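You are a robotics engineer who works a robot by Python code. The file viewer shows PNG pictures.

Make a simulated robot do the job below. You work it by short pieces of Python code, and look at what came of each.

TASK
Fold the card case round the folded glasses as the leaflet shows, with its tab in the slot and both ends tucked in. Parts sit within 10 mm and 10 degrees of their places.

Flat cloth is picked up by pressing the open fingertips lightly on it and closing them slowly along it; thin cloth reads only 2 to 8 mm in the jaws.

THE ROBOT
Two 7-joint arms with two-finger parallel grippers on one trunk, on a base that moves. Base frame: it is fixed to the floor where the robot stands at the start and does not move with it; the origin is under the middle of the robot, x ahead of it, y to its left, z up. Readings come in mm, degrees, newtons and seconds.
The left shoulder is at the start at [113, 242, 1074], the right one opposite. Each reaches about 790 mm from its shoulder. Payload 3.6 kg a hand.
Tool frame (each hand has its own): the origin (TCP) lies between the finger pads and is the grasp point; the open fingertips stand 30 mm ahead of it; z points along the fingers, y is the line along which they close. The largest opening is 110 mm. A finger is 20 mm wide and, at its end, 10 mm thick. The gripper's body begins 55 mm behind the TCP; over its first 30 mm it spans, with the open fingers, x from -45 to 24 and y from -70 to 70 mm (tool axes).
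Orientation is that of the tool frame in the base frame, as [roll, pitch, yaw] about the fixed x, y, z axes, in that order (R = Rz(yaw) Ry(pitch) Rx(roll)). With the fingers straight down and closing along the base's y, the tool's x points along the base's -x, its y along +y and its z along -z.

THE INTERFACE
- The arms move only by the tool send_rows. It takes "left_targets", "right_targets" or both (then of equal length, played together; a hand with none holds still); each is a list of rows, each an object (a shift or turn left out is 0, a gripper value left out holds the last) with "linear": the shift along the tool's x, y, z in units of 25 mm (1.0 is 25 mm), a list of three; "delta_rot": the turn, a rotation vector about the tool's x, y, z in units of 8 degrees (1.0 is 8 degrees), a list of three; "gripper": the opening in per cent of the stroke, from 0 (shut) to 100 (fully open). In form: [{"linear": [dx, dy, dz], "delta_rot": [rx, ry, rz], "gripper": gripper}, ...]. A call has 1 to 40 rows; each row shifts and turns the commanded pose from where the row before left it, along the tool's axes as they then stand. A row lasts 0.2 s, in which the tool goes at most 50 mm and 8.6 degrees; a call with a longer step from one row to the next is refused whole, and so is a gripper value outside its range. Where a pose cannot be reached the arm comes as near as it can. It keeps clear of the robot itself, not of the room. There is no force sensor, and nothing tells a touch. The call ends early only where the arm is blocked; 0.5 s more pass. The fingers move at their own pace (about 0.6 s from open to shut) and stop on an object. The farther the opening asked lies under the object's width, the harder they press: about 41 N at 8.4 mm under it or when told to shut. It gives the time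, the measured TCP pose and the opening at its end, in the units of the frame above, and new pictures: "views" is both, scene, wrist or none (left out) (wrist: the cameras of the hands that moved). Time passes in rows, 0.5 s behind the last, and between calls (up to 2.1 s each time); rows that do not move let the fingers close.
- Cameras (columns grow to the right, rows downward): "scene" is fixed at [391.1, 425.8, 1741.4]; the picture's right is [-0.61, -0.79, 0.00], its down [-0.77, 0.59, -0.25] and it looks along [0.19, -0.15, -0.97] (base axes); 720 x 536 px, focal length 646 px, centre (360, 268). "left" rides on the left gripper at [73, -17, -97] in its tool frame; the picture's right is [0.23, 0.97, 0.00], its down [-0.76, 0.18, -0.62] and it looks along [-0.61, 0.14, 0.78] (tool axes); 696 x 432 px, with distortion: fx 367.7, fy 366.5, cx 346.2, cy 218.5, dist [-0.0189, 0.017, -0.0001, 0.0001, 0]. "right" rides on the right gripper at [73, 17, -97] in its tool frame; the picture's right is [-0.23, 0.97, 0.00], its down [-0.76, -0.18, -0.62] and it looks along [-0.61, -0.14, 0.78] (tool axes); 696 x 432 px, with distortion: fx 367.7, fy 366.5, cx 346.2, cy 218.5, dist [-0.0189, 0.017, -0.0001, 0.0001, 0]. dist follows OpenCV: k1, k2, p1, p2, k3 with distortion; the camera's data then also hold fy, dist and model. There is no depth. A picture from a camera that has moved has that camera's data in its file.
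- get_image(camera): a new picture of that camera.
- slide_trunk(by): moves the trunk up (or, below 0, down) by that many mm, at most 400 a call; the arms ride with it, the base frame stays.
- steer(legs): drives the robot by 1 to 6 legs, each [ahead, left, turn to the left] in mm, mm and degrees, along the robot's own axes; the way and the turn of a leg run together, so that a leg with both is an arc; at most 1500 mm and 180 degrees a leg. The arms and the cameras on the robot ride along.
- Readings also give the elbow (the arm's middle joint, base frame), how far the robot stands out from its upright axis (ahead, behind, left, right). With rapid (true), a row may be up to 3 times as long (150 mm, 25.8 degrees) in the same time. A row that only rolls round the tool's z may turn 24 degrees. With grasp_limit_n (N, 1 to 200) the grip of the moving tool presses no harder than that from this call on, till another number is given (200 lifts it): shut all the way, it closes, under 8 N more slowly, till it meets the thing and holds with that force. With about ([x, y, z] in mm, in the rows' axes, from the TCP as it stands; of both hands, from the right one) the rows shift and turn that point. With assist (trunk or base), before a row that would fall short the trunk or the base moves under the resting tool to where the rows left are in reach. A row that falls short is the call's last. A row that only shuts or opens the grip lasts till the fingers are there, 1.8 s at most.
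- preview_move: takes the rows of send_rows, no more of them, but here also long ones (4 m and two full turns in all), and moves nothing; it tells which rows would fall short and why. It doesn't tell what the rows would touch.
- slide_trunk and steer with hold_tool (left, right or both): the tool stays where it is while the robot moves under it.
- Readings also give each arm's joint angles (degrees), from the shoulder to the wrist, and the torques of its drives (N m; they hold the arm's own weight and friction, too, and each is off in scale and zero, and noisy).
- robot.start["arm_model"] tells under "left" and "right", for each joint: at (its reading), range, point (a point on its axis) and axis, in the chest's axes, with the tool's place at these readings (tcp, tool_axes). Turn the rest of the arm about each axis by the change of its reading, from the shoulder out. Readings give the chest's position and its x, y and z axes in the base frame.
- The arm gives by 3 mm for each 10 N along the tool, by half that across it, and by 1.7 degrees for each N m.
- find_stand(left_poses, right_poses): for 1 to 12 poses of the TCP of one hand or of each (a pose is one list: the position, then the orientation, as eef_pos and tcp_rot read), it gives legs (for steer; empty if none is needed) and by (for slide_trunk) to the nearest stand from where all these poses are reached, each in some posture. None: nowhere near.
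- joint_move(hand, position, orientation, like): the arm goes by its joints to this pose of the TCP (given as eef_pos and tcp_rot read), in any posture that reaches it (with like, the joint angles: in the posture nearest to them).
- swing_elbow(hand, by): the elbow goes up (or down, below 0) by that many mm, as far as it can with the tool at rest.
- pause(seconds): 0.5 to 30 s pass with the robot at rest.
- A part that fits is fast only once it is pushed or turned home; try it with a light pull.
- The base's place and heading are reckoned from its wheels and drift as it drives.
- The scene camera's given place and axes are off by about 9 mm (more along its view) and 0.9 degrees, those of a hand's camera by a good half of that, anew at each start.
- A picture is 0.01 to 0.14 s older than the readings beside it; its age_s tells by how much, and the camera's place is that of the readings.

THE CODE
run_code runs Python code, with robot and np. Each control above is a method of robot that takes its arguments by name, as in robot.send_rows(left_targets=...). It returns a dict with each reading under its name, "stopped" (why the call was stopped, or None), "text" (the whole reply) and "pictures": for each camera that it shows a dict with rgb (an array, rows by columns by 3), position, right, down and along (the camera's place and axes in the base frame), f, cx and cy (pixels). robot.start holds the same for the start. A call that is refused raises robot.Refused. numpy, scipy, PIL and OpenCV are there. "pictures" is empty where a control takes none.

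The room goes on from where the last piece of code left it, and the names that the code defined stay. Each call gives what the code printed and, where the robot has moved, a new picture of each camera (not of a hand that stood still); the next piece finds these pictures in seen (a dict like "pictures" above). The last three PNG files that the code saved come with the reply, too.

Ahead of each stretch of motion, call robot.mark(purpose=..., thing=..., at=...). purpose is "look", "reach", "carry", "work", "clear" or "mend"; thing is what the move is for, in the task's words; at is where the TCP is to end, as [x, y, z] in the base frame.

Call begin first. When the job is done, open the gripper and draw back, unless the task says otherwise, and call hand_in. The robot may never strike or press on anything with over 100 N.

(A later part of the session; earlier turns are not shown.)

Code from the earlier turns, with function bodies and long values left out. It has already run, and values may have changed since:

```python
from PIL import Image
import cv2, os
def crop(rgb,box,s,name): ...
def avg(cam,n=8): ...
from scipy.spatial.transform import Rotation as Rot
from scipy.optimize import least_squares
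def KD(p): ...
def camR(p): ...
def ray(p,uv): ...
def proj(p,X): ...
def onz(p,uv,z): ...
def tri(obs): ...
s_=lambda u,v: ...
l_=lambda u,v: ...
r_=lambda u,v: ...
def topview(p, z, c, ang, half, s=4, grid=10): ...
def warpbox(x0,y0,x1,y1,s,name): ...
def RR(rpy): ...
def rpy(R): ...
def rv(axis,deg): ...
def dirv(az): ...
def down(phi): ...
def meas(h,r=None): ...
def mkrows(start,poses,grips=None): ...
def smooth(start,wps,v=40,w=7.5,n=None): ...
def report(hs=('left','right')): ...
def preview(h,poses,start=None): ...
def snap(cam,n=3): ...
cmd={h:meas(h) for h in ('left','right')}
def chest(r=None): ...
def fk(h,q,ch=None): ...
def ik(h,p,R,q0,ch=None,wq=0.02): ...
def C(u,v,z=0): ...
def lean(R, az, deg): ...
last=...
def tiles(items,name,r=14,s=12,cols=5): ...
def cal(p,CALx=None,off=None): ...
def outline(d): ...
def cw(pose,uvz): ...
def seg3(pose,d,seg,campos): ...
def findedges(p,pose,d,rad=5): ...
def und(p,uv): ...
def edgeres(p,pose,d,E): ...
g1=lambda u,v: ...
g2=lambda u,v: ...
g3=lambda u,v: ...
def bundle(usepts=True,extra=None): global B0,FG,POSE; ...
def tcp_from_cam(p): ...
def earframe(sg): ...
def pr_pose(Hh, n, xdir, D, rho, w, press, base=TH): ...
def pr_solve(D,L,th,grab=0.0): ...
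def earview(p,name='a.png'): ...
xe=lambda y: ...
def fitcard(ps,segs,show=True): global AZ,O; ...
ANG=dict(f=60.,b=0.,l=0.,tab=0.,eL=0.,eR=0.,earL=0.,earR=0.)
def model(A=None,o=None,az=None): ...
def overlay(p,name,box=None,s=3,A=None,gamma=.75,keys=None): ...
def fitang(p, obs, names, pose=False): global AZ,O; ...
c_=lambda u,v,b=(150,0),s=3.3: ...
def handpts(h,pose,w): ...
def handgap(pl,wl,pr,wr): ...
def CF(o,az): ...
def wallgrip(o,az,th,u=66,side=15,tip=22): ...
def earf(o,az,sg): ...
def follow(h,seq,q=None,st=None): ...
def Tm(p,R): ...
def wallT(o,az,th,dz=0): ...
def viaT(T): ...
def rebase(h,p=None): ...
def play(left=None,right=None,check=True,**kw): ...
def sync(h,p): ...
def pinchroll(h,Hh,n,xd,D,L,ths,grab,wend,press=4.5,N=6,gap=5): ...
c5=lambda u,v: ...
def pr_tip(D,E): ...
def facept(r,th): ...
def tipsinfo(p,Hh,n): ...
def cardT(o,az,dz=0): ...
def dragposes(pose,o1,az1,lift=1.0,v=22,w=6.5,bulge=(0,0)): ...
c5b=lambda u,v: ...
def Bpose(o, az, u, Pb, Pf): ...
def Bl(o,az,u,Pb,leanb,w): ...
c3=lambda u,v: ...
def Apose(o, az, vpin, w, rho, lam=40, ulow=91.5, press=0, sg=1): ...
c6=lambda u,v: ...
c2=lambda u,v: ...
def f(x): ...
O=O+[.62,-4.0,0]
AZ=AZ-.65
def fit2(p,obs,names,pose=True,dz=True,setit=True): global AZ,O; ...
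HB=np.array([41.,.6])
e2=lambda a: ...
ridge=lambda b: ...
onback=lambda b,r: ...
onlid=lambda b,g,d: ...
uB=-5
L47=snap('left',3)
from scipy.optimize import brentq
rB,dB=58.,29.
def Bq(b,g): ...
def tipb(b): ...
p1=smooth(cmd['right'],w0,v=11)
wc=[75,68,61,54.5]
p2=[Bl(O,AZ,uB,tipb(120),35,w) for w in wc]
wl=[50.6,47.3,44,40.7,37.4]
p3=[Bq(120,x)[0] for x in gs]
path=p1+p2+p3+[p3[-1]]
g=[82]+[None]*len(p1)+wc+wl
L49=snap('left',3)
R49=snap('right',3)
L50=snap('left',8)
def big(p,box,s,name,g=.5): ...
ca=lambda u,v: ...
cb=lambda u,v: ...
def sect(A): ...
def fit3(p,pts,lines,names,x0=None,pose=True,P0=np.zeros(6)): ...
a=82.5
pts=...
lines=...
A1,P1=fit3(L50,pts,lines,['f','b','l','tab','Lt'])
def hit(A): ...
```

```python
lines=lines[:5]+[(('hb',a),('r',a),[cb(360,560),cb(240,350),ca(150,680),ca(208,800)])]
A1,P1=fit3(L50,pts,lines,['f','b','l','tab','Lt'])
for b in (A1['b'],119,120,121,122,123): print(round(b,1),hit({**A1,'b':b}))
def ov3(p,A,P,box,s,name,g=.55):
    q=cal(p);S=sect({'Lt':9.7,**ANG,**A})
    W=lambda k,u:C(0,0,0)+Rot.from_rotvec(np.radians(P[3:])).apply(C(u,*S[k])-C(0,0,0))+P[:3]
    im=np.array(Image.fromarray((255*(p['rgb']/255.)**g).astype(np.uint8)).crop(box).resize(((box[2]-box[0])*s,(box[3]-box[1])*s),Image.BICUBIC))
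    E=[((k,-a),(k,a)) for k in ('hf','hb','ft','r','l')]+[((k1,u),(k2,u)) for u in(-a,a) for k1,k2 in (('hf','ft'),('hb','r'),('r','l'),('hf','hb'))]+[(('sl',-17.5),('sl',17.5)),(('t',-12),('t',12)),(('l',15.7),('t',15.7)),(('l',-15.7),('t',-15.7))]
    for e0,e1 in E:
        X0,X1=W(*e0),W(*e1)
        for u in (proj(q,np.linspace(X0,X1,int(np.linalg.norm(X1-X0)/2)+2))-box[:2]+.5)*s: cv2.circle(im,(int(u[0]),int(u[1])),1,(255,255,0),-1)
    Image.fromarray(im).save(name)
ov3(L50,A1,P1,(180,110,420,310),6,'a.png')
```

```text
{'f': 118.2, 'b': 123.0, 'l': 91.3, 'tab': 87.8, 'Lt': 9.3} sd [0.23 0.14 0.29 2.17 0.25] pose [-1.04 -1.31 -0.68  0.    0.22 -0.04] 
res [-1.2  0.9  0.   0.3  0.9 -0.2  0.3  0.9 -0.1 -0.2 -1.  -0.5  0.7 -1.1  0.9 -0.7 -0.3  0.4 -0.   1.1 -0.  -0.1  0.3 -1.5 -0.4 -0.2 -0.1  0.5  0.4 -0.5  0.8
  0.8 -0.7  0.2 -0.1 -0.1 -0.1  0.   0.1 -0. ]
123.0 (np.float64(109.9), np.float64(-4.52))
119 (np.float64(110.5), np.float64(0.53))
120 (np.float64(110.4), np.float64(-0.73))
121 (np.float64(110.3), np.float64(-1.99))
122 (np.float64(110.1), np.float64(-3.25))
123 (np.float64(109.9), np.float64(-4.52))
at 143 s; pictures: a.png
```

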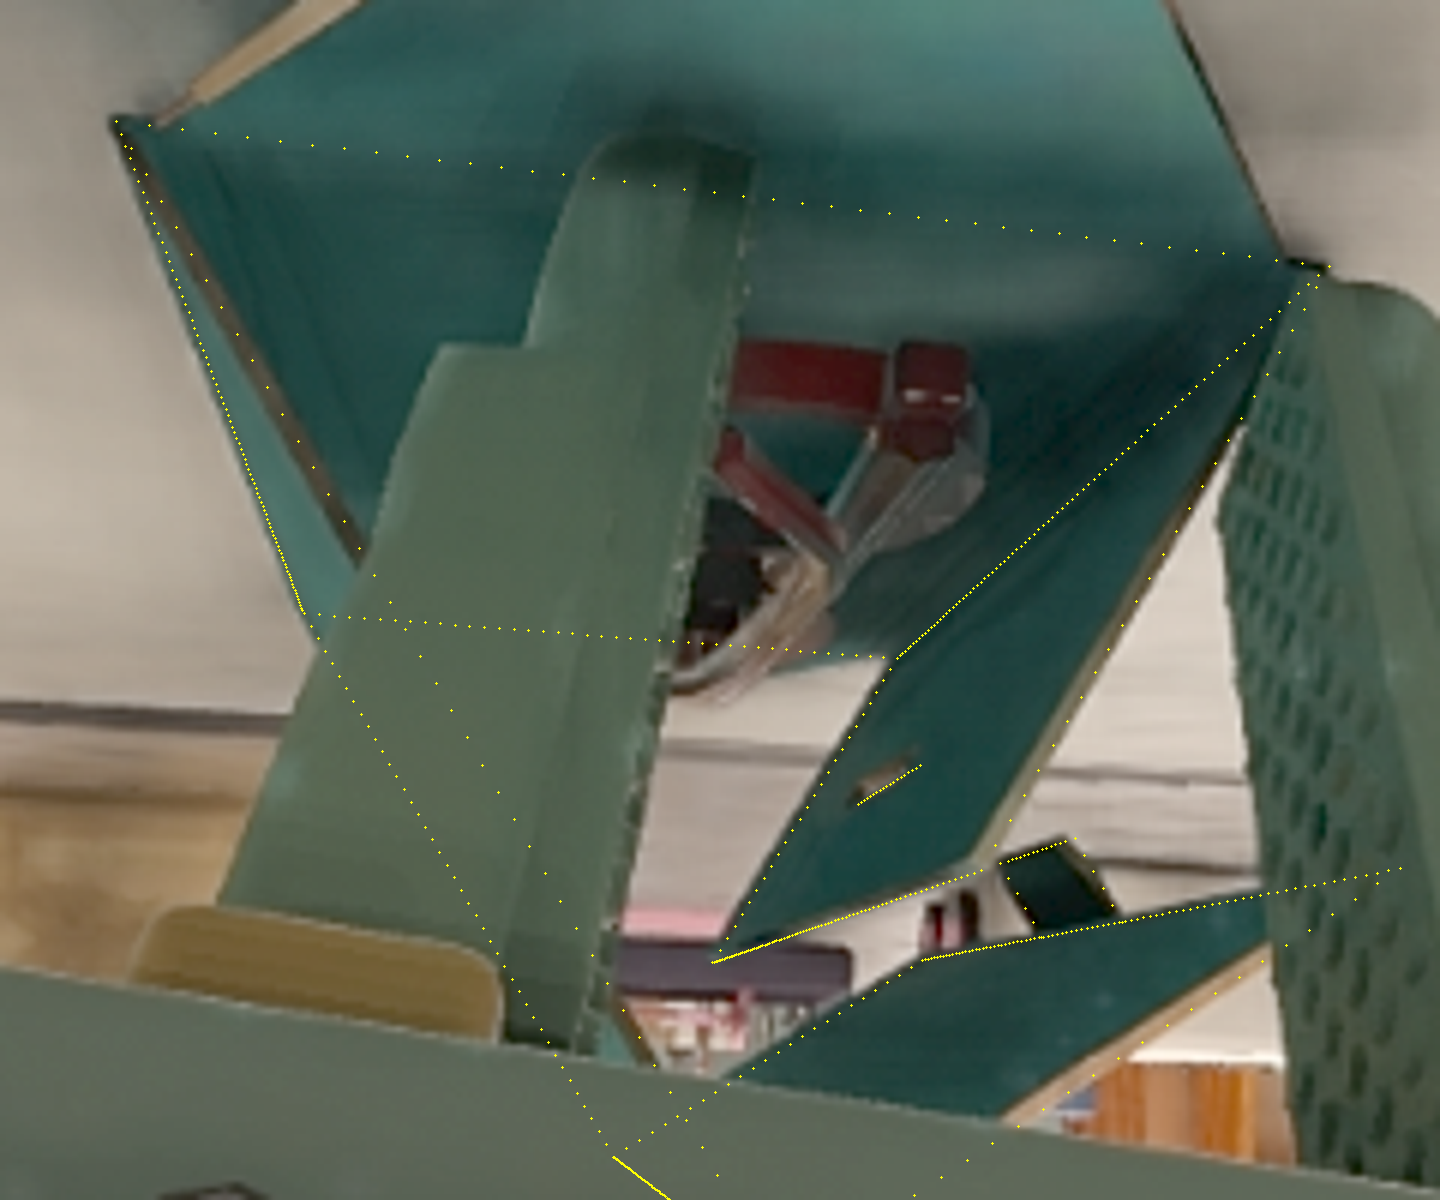

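```python
def tips2(pose,w):
    p,R=pose;out=[]
    for s in(-1,1):
        d=p+s*w/2*R[:,1]+30*R[:,2]-O;out.append(np.array([d@dirv(AZ),d[2]]))
    return out
def angs(tb,tf):
    b=brentq(lambda b:(tb-HB)@e2(b-90)-.6,90,150);g=brentq(lambda g:(tf-ridge(b))@e2(b+g-90)-.6,50,150);return np.array([b,g])
tb,tf=tips2(cmd['right'],last['right_gripper_width']);print(tb,tf,angs(tb,tf))
off=least_squares(lambda d:angs(tb+d,tf+d)-[A1['b'],A1['l']],[0,0]).x;print(off)
def Bo(b,w):
    g=brentq(lambda x:Bq(b,x)[1]-w,30,140);return Bpose(O,AZ,uB,onback(b,rB)-off,onlid(b,g,dB)-off)[0],g
ps,g=Bo(119.6,34.3);print(g,ps[0]-cmd['right'][0])
path=smooth(cmd['right'],[ps],n=2)+[ps]
robot.mark(purpose='work',thing='lid and tab of the card case',at=ps[0].round(1).tolist())
play(right=path,gr=[None,None,34.3])
L51=snap('left',8)
ov3(L51,{**A1,'b':119.6,'l':g},P1,(180,110,420,310),6,'a.png');big(L51,(270,215,400,305),11,'b.png')
```

```text
[12.67 51.11] [-24.66  56.41] [119.88  97.24]
[-3.51 -0.38]
105.87150971712542 [-2.99  0.18 -0.7 ]
right pos [667.7  29.5 832.5] err [ 1.78  1.21 -0.26] roterr [-0.31 -0.15 -0.  ] w 34.8 q [109.7, 2.9, -106.7, 78.1, -111.8, 88.5, -37.8] elbow [543.7, -228.5, 1092.2]
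at 144 s; pictures: scene, right, a.png, b.png
```

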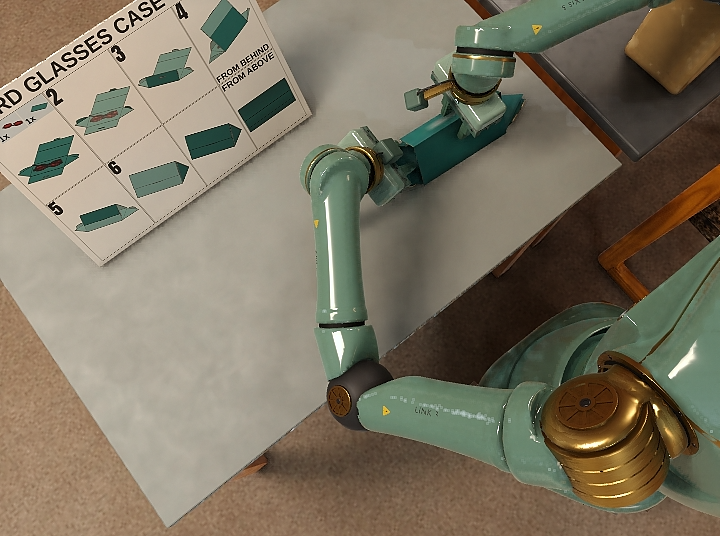

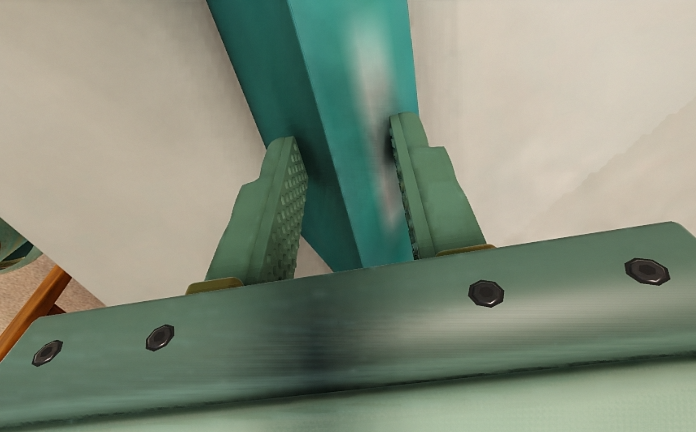

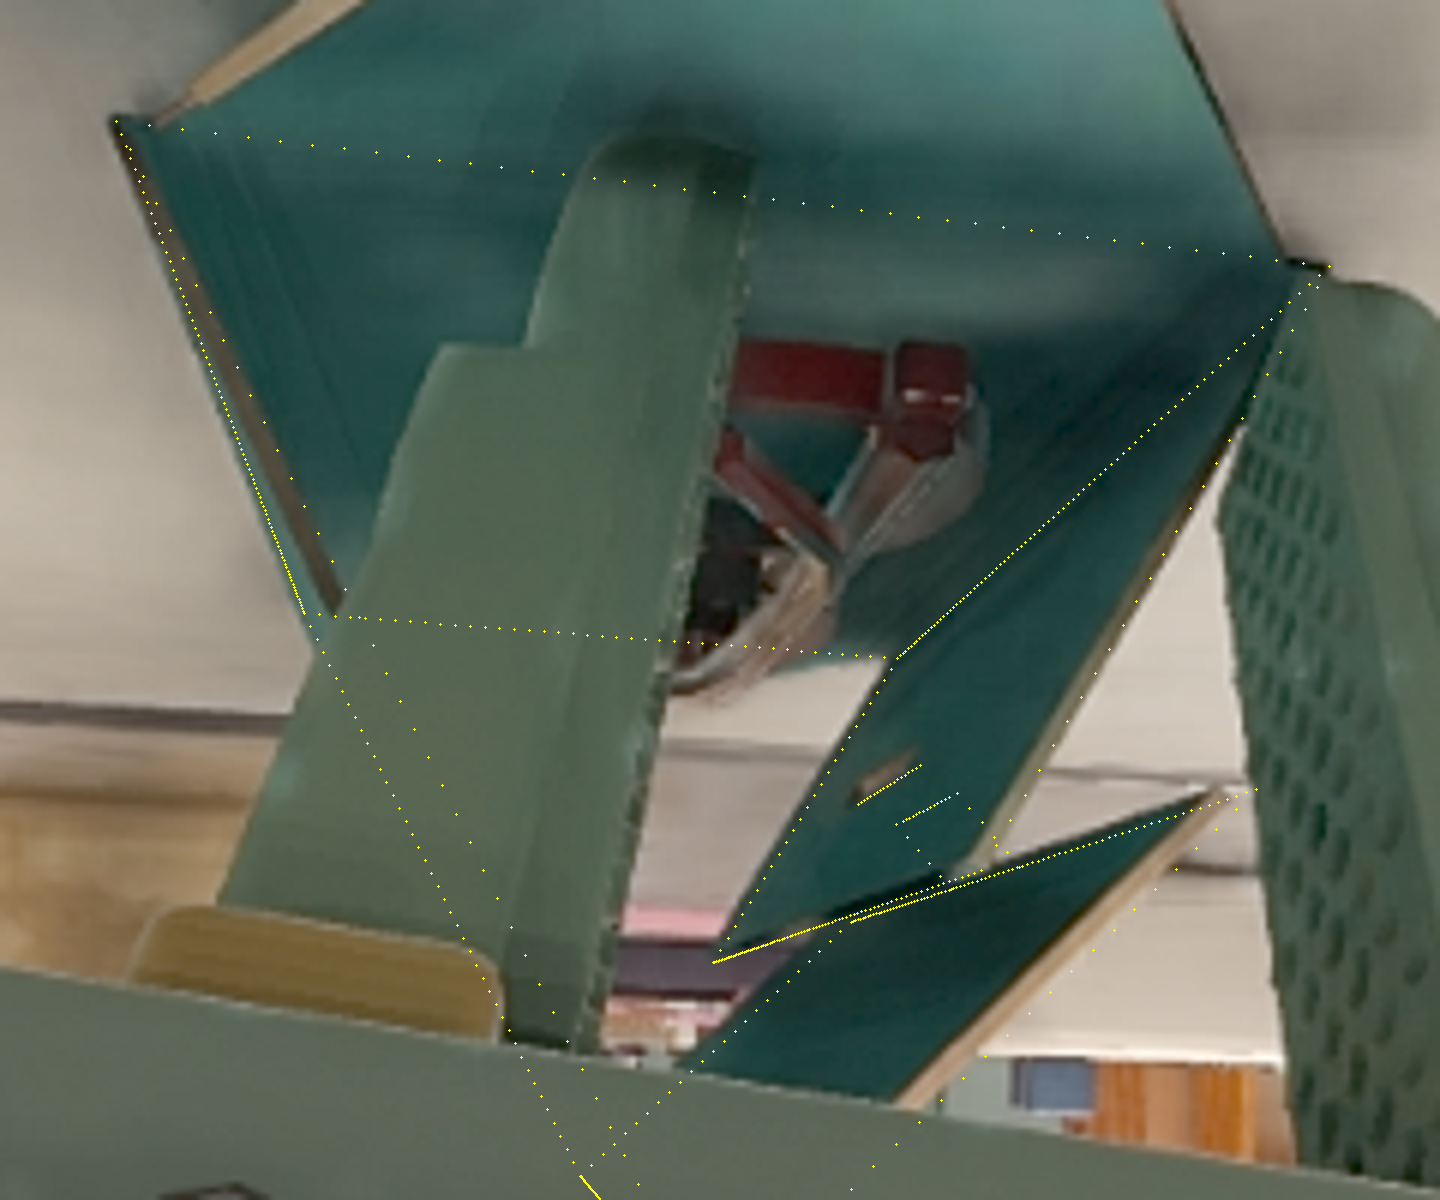

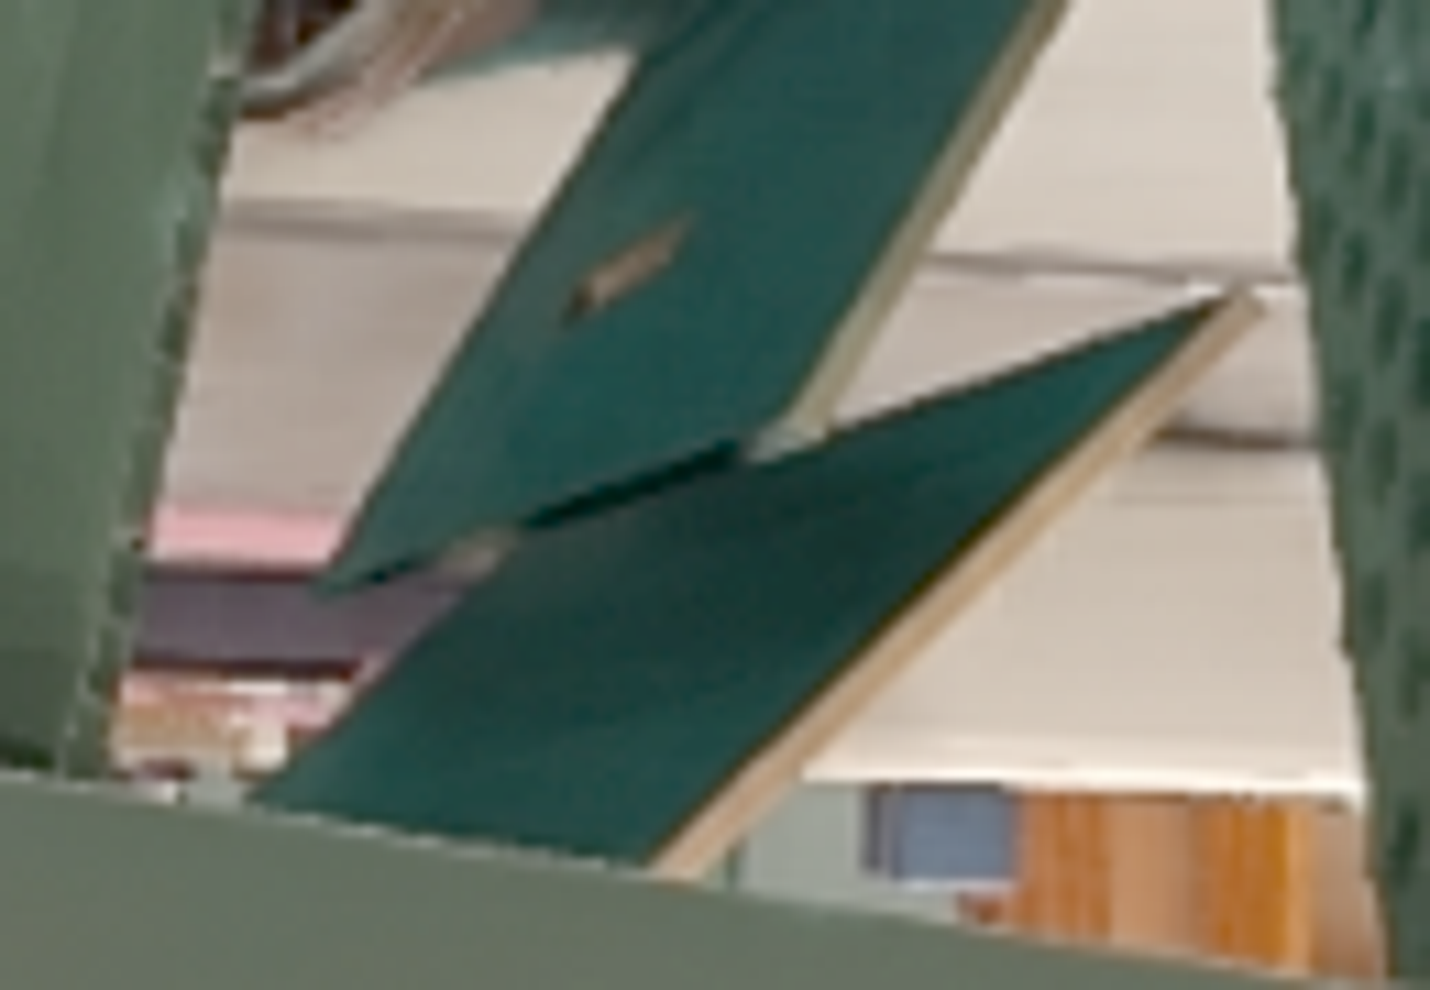

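```python
ANG.update(f=A1['f'],tab=A1['tab'],Lt=A1['Lt'],b=119.6,l=106.)
pts=[('l',a,ca(1243,302))]
lines=[(('hb',a),('r',a),[cb(333,608),cb(228,365)]),(('r',a),('l',a),[ca(680,872),ca(1000,540)]),(('r',-a),('l',-a),[ca(255,795),ca(460,595)])]
A2,_=fit3(L51,pts,lines,['b','l'],pose=False,P0=P1)
A2b,_=fit3(L51,pts,lines[1:],['b','l'],pose=False,P0=P1)
A2c,_=fit3(L51,[],lines[:1],['b'],pose=False,P0=P1)
for A_ in (A2,A2b): print(hit({**ANG,**A_}))
big(L51,(180,110,420,290),6,'b.png',.55)
```

```text
{'b': 118.0, 'l': 108.4} sd [0.13 0.17] pose [] 
res [-0.3 -0.1  0.5 -0.4  0.4 -0.2 -0.5 -0.6]
{'b': 118.0, 'l': 108.3} sd [0.15 0.17] pose [] 
res [-0.2 -0.2  0.4 -0.2 -0.5 -0.6]
{'b': 117.8} sd [0.27] pose [] 
res [ 0.2 -0.5]
(np.float64(110.7), np.float64(1.84))
(np.float64(110.6), np.float64(1.79))
at 144 s; pictures: b.png
```

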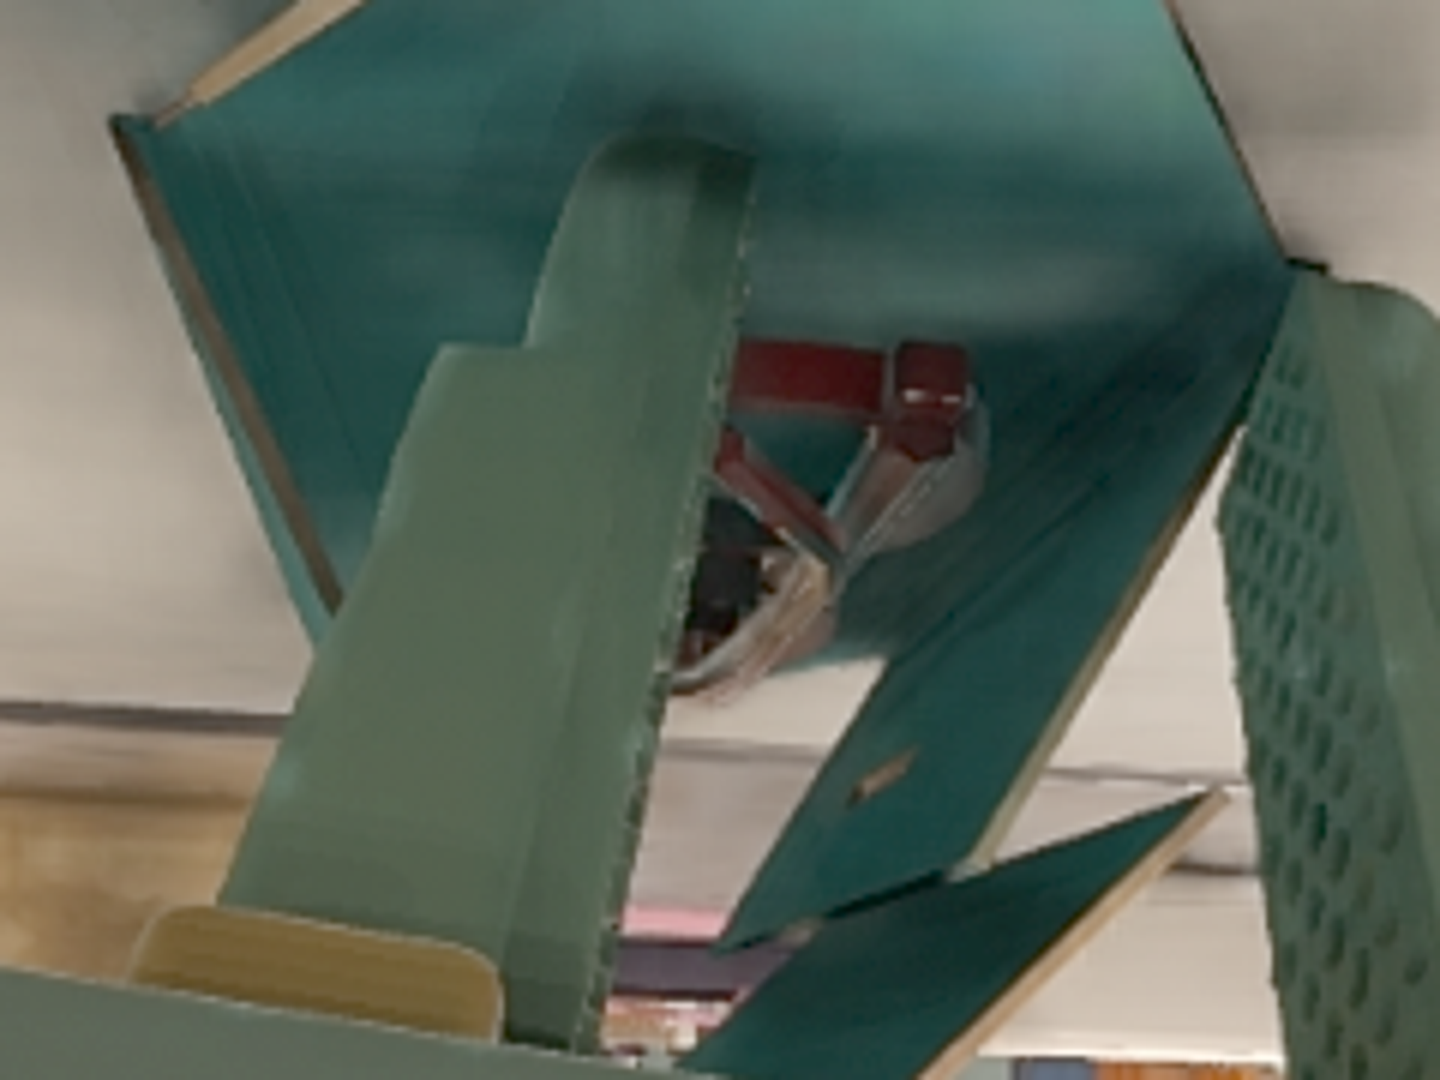

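```python
tb,tf=tips2(cmd['right'],34.3)
off=least_squares(lambda d:angs(tb+d,tf+d)-[A2['b'],A2['l']],[0,0]).x;print(off)
q1,g1=Bo(119.6,34.3);q2,g2=Bo(119.6,31.0);print(g1,g2,q1[0]-cmd['right'][0])
robot.mark(purpose='work',thing='tab into the slot of the card case',at=q2[0].round(1).tolist())
play(right=[q1,q2,q2],gr=[None,None,31.0])
L52=snap('left',8)
big(L52,(180,110,420,290),6,'a.png',.55);big(L52,(270,215,400,305),11,'b.png')
```

```text
[-1.73 -0.19]
105.87150971712542 114.4011222660344 [ 1.78 -0.11 -0.19]
right pos [669.   28.7 831.7] err [0.37 0.57 0.51] roterr [ 0.1  -0.06 -0.  ] w 30.8 q [108.7, 2.0, -106.1, 72.9, -107.5, 91.0, -44.2] elbow [546.9, -223.5, 1088.4]
at 146 s; pictures: scene, right, a.png, b.png
```

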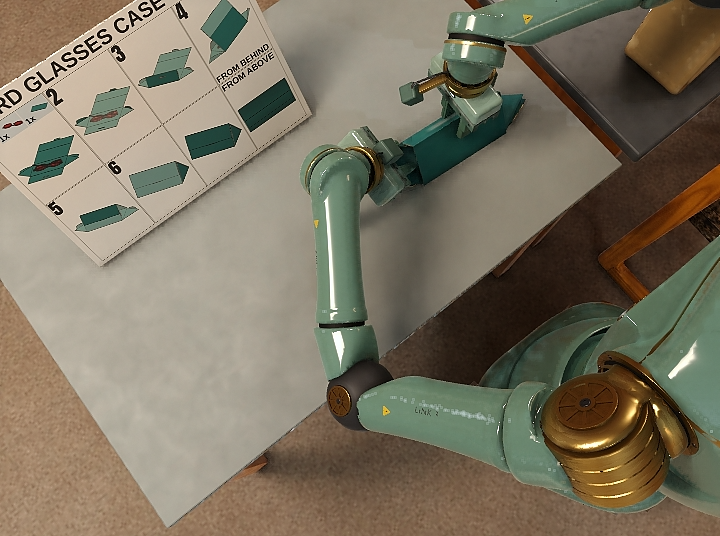

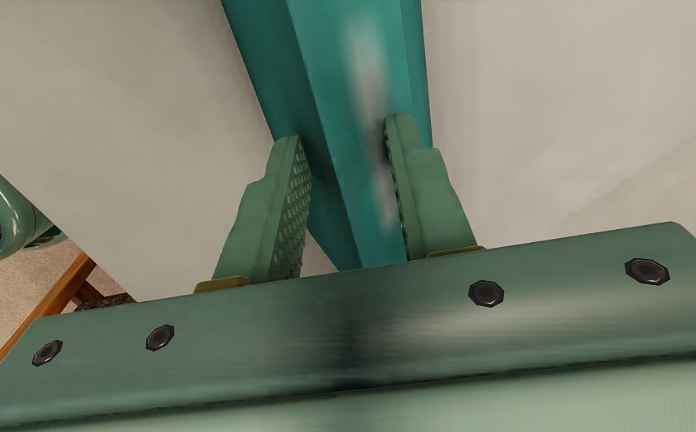

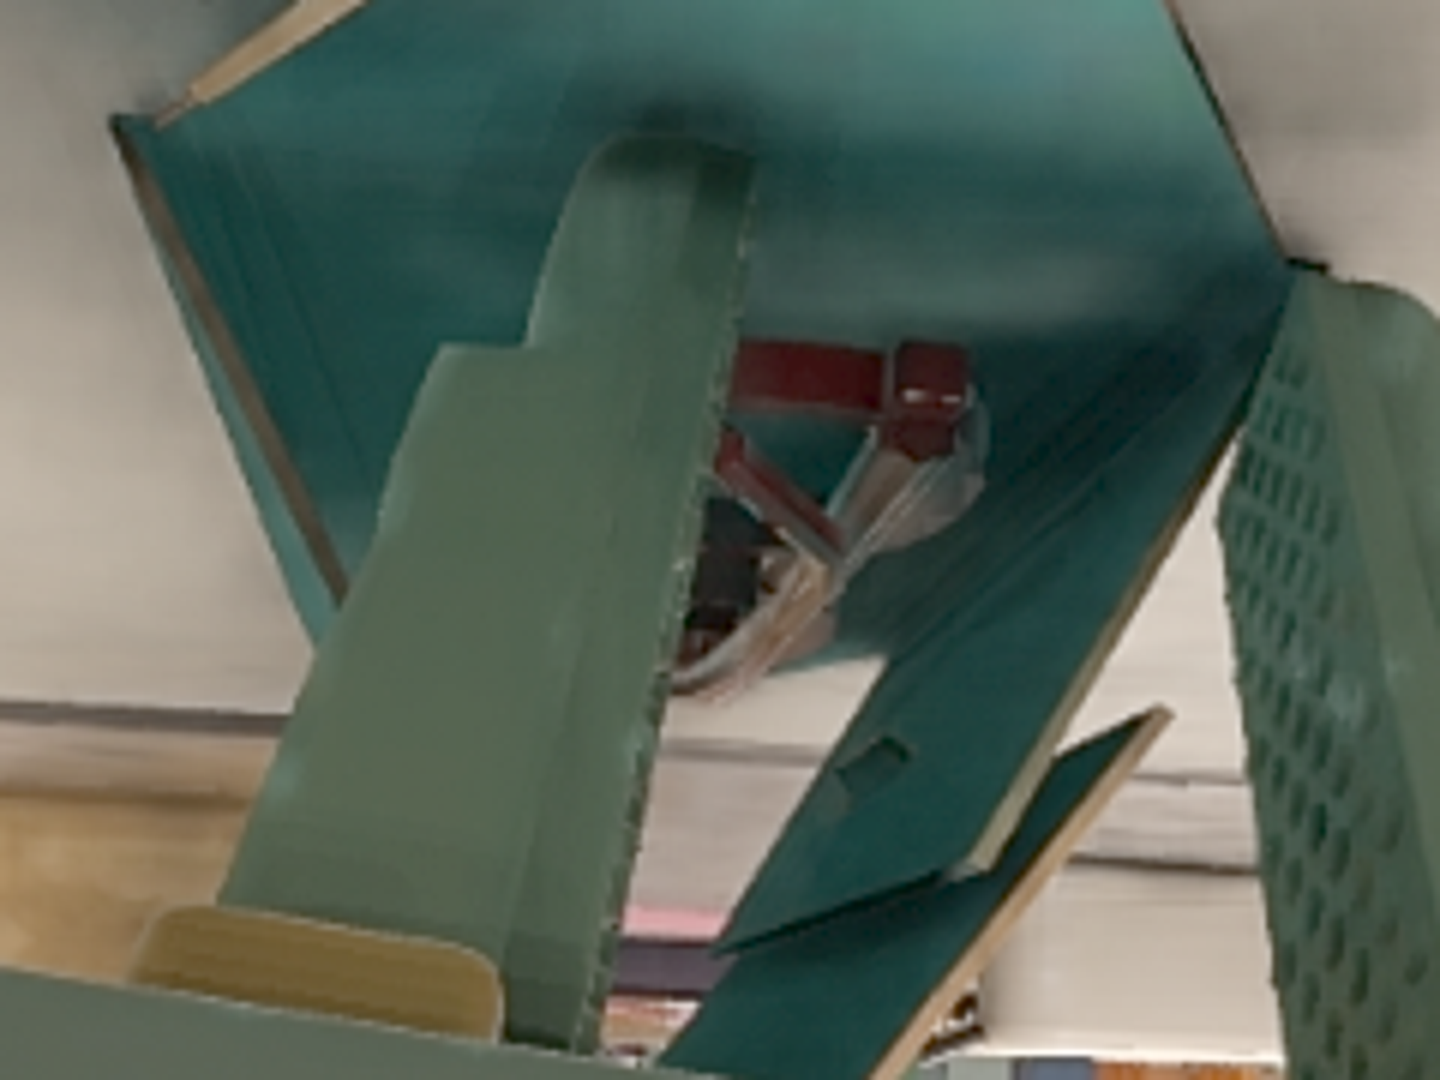

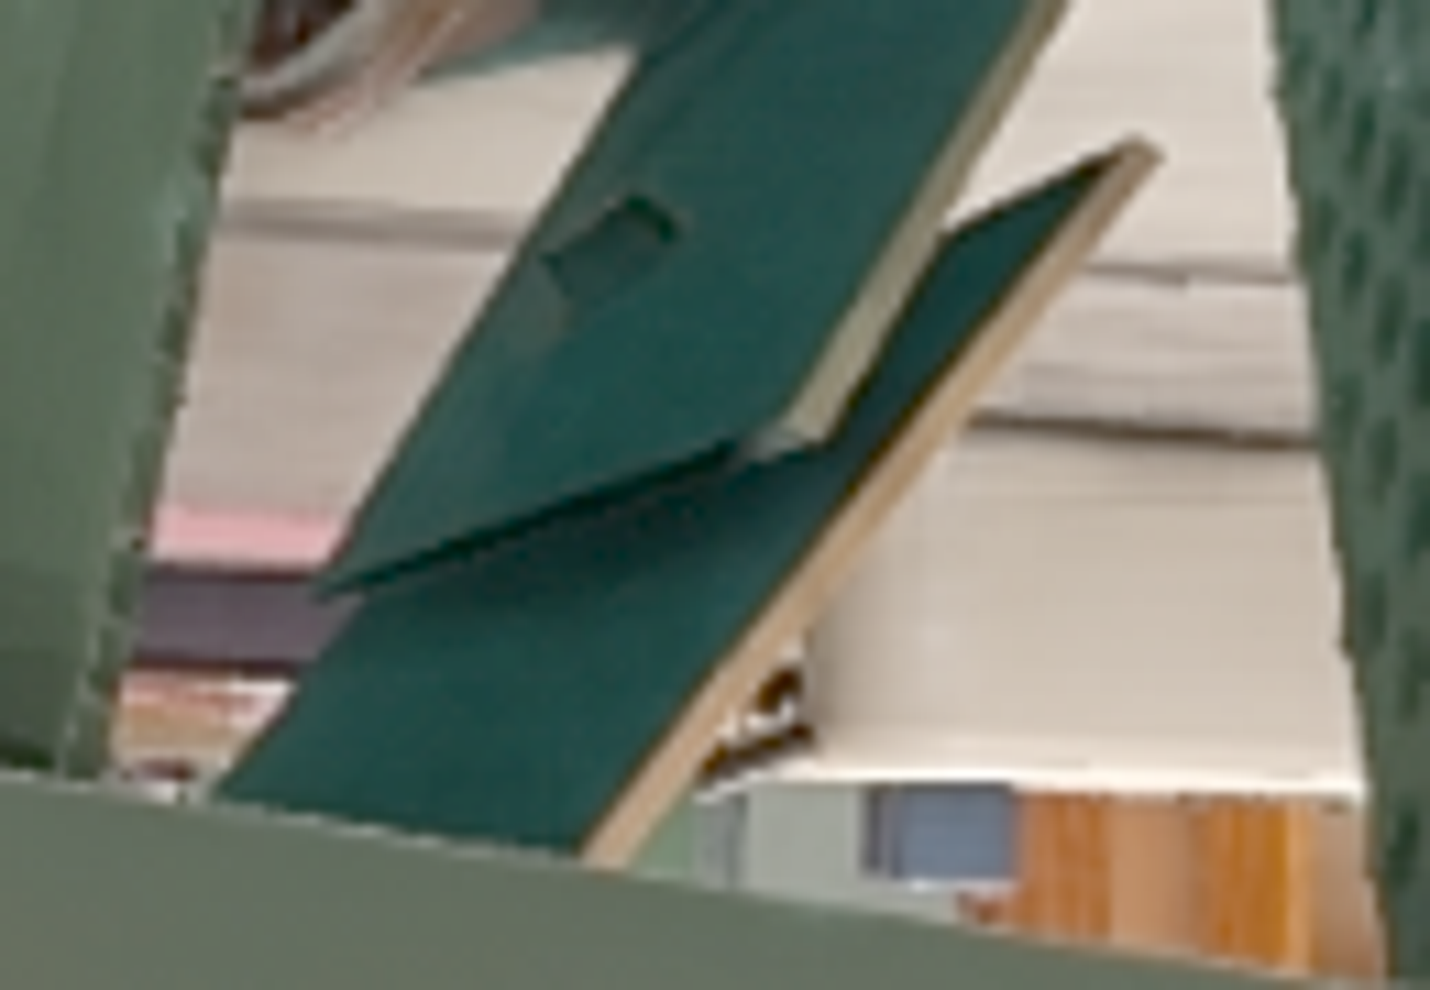

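```python
A3,_=fit3(L52,[('l',a,ca(1150,145))],[(('hb',a),('r',a),[cb(340,595)]),(('r',a),('l',a),[ca(608,858)]),(('r',-a),('l',-a),[ca(220,792)])],['b','l'],pose=False,P0=P1)
q3,g3=Bo(119.6,27.7);print(g3)
robot.mark(purpose='work',thing='tab into the slot of the card case',at=q3[0].round(1).tolist())
play(right=[q3,q3],gr=[None,27.7])
L53=snap('left',8)
big(L53,(180,110,420,290),6,'a.png',.55);big(L53,(270,215,400,305),11,'b.png')
```

```text
{'b': 119.3, 'l': 115.1} sd [0.13 0.22] pose [] 
res [-0.4  0.3  0.6 -0.2 -0.4]
122.52796945750192
right pos [669.3  29.  831.4] err [-0.12  0.91  1.48] roterr [-0.01 -0.15 -0.2 ] w 28.7 q [107.8, 0.8, -105.9, 67.6, -103.9, 94.0, -50.3] elbow [542.8, -216.1, 1084.4]
at 146 s; pictures: scene, right, a.png, b.png
```

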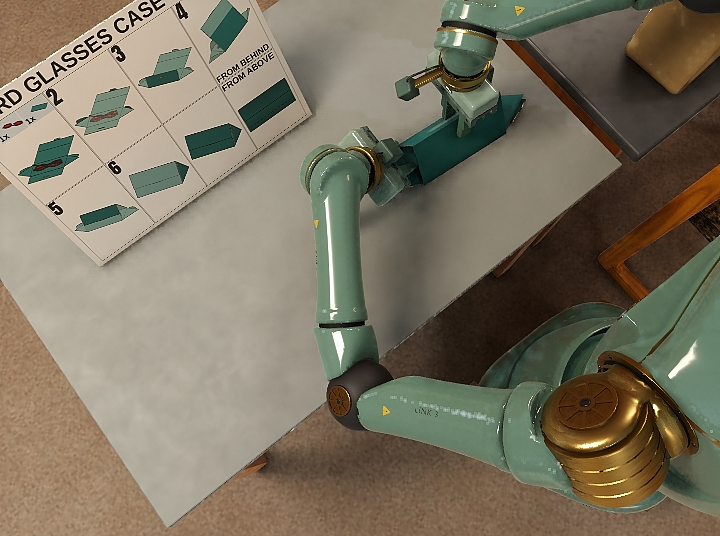

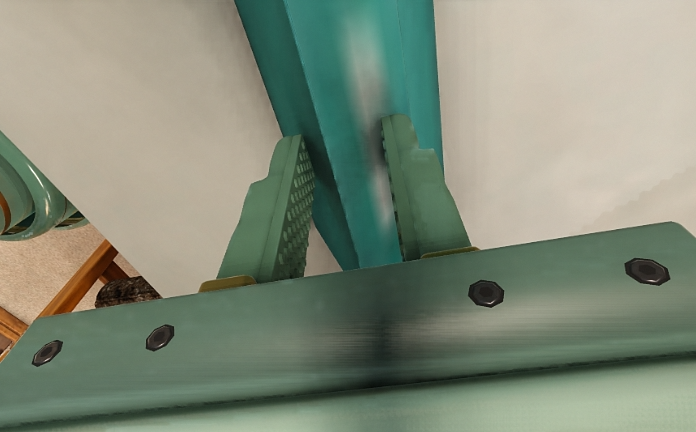

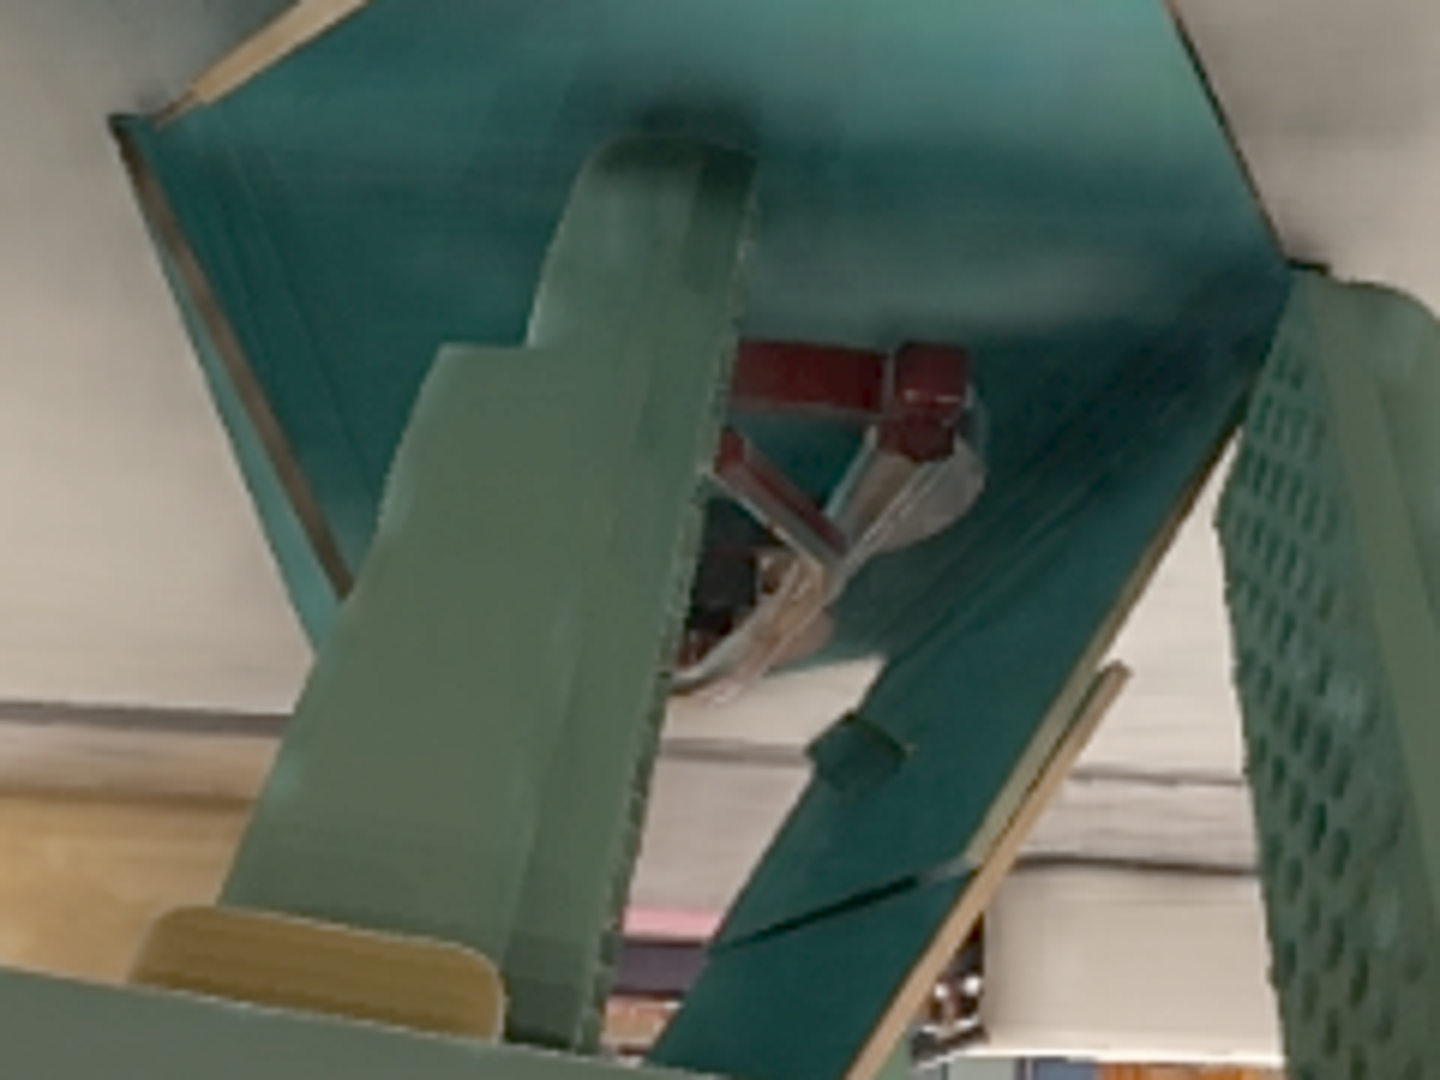

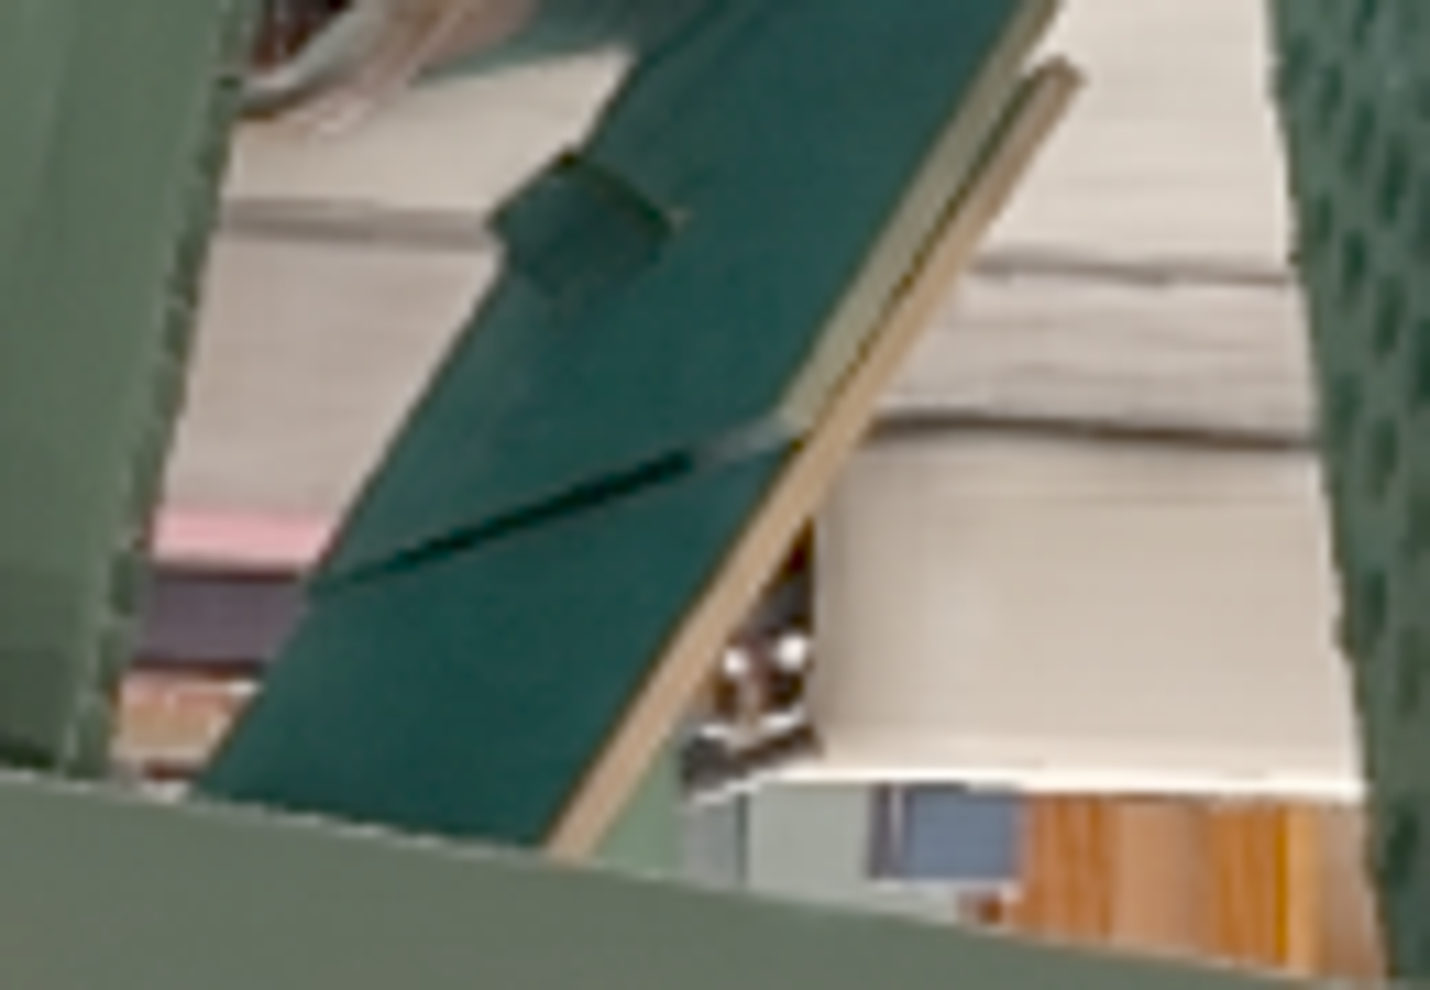

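```python
robot.mark(purpose='work',thing='tab in the slot of the card case (check that it holds)',at=cmd['right'][0].round(1).tolist())
play(right=[cmd['right']]*2,gr=33.0)
L54=snap('left',8)
big(L54,(180,110,420,290),6,'a.png',.55);big(L54,(270,215,400,305),11,'b.png')
```

```text
right pos [669.8  29.  828.2] err [ 0.38  0.91 -1.72] roterr [-0.01 -0.15 -0.2 ] w 33.2 q [107.6, 0.7, -105.9, 67.7, -104.0, 93.8, -50.1] elbow [546.2, -218.6, 1080.5]
at 147 s; pictures: scene, right, a.png, b.png
```

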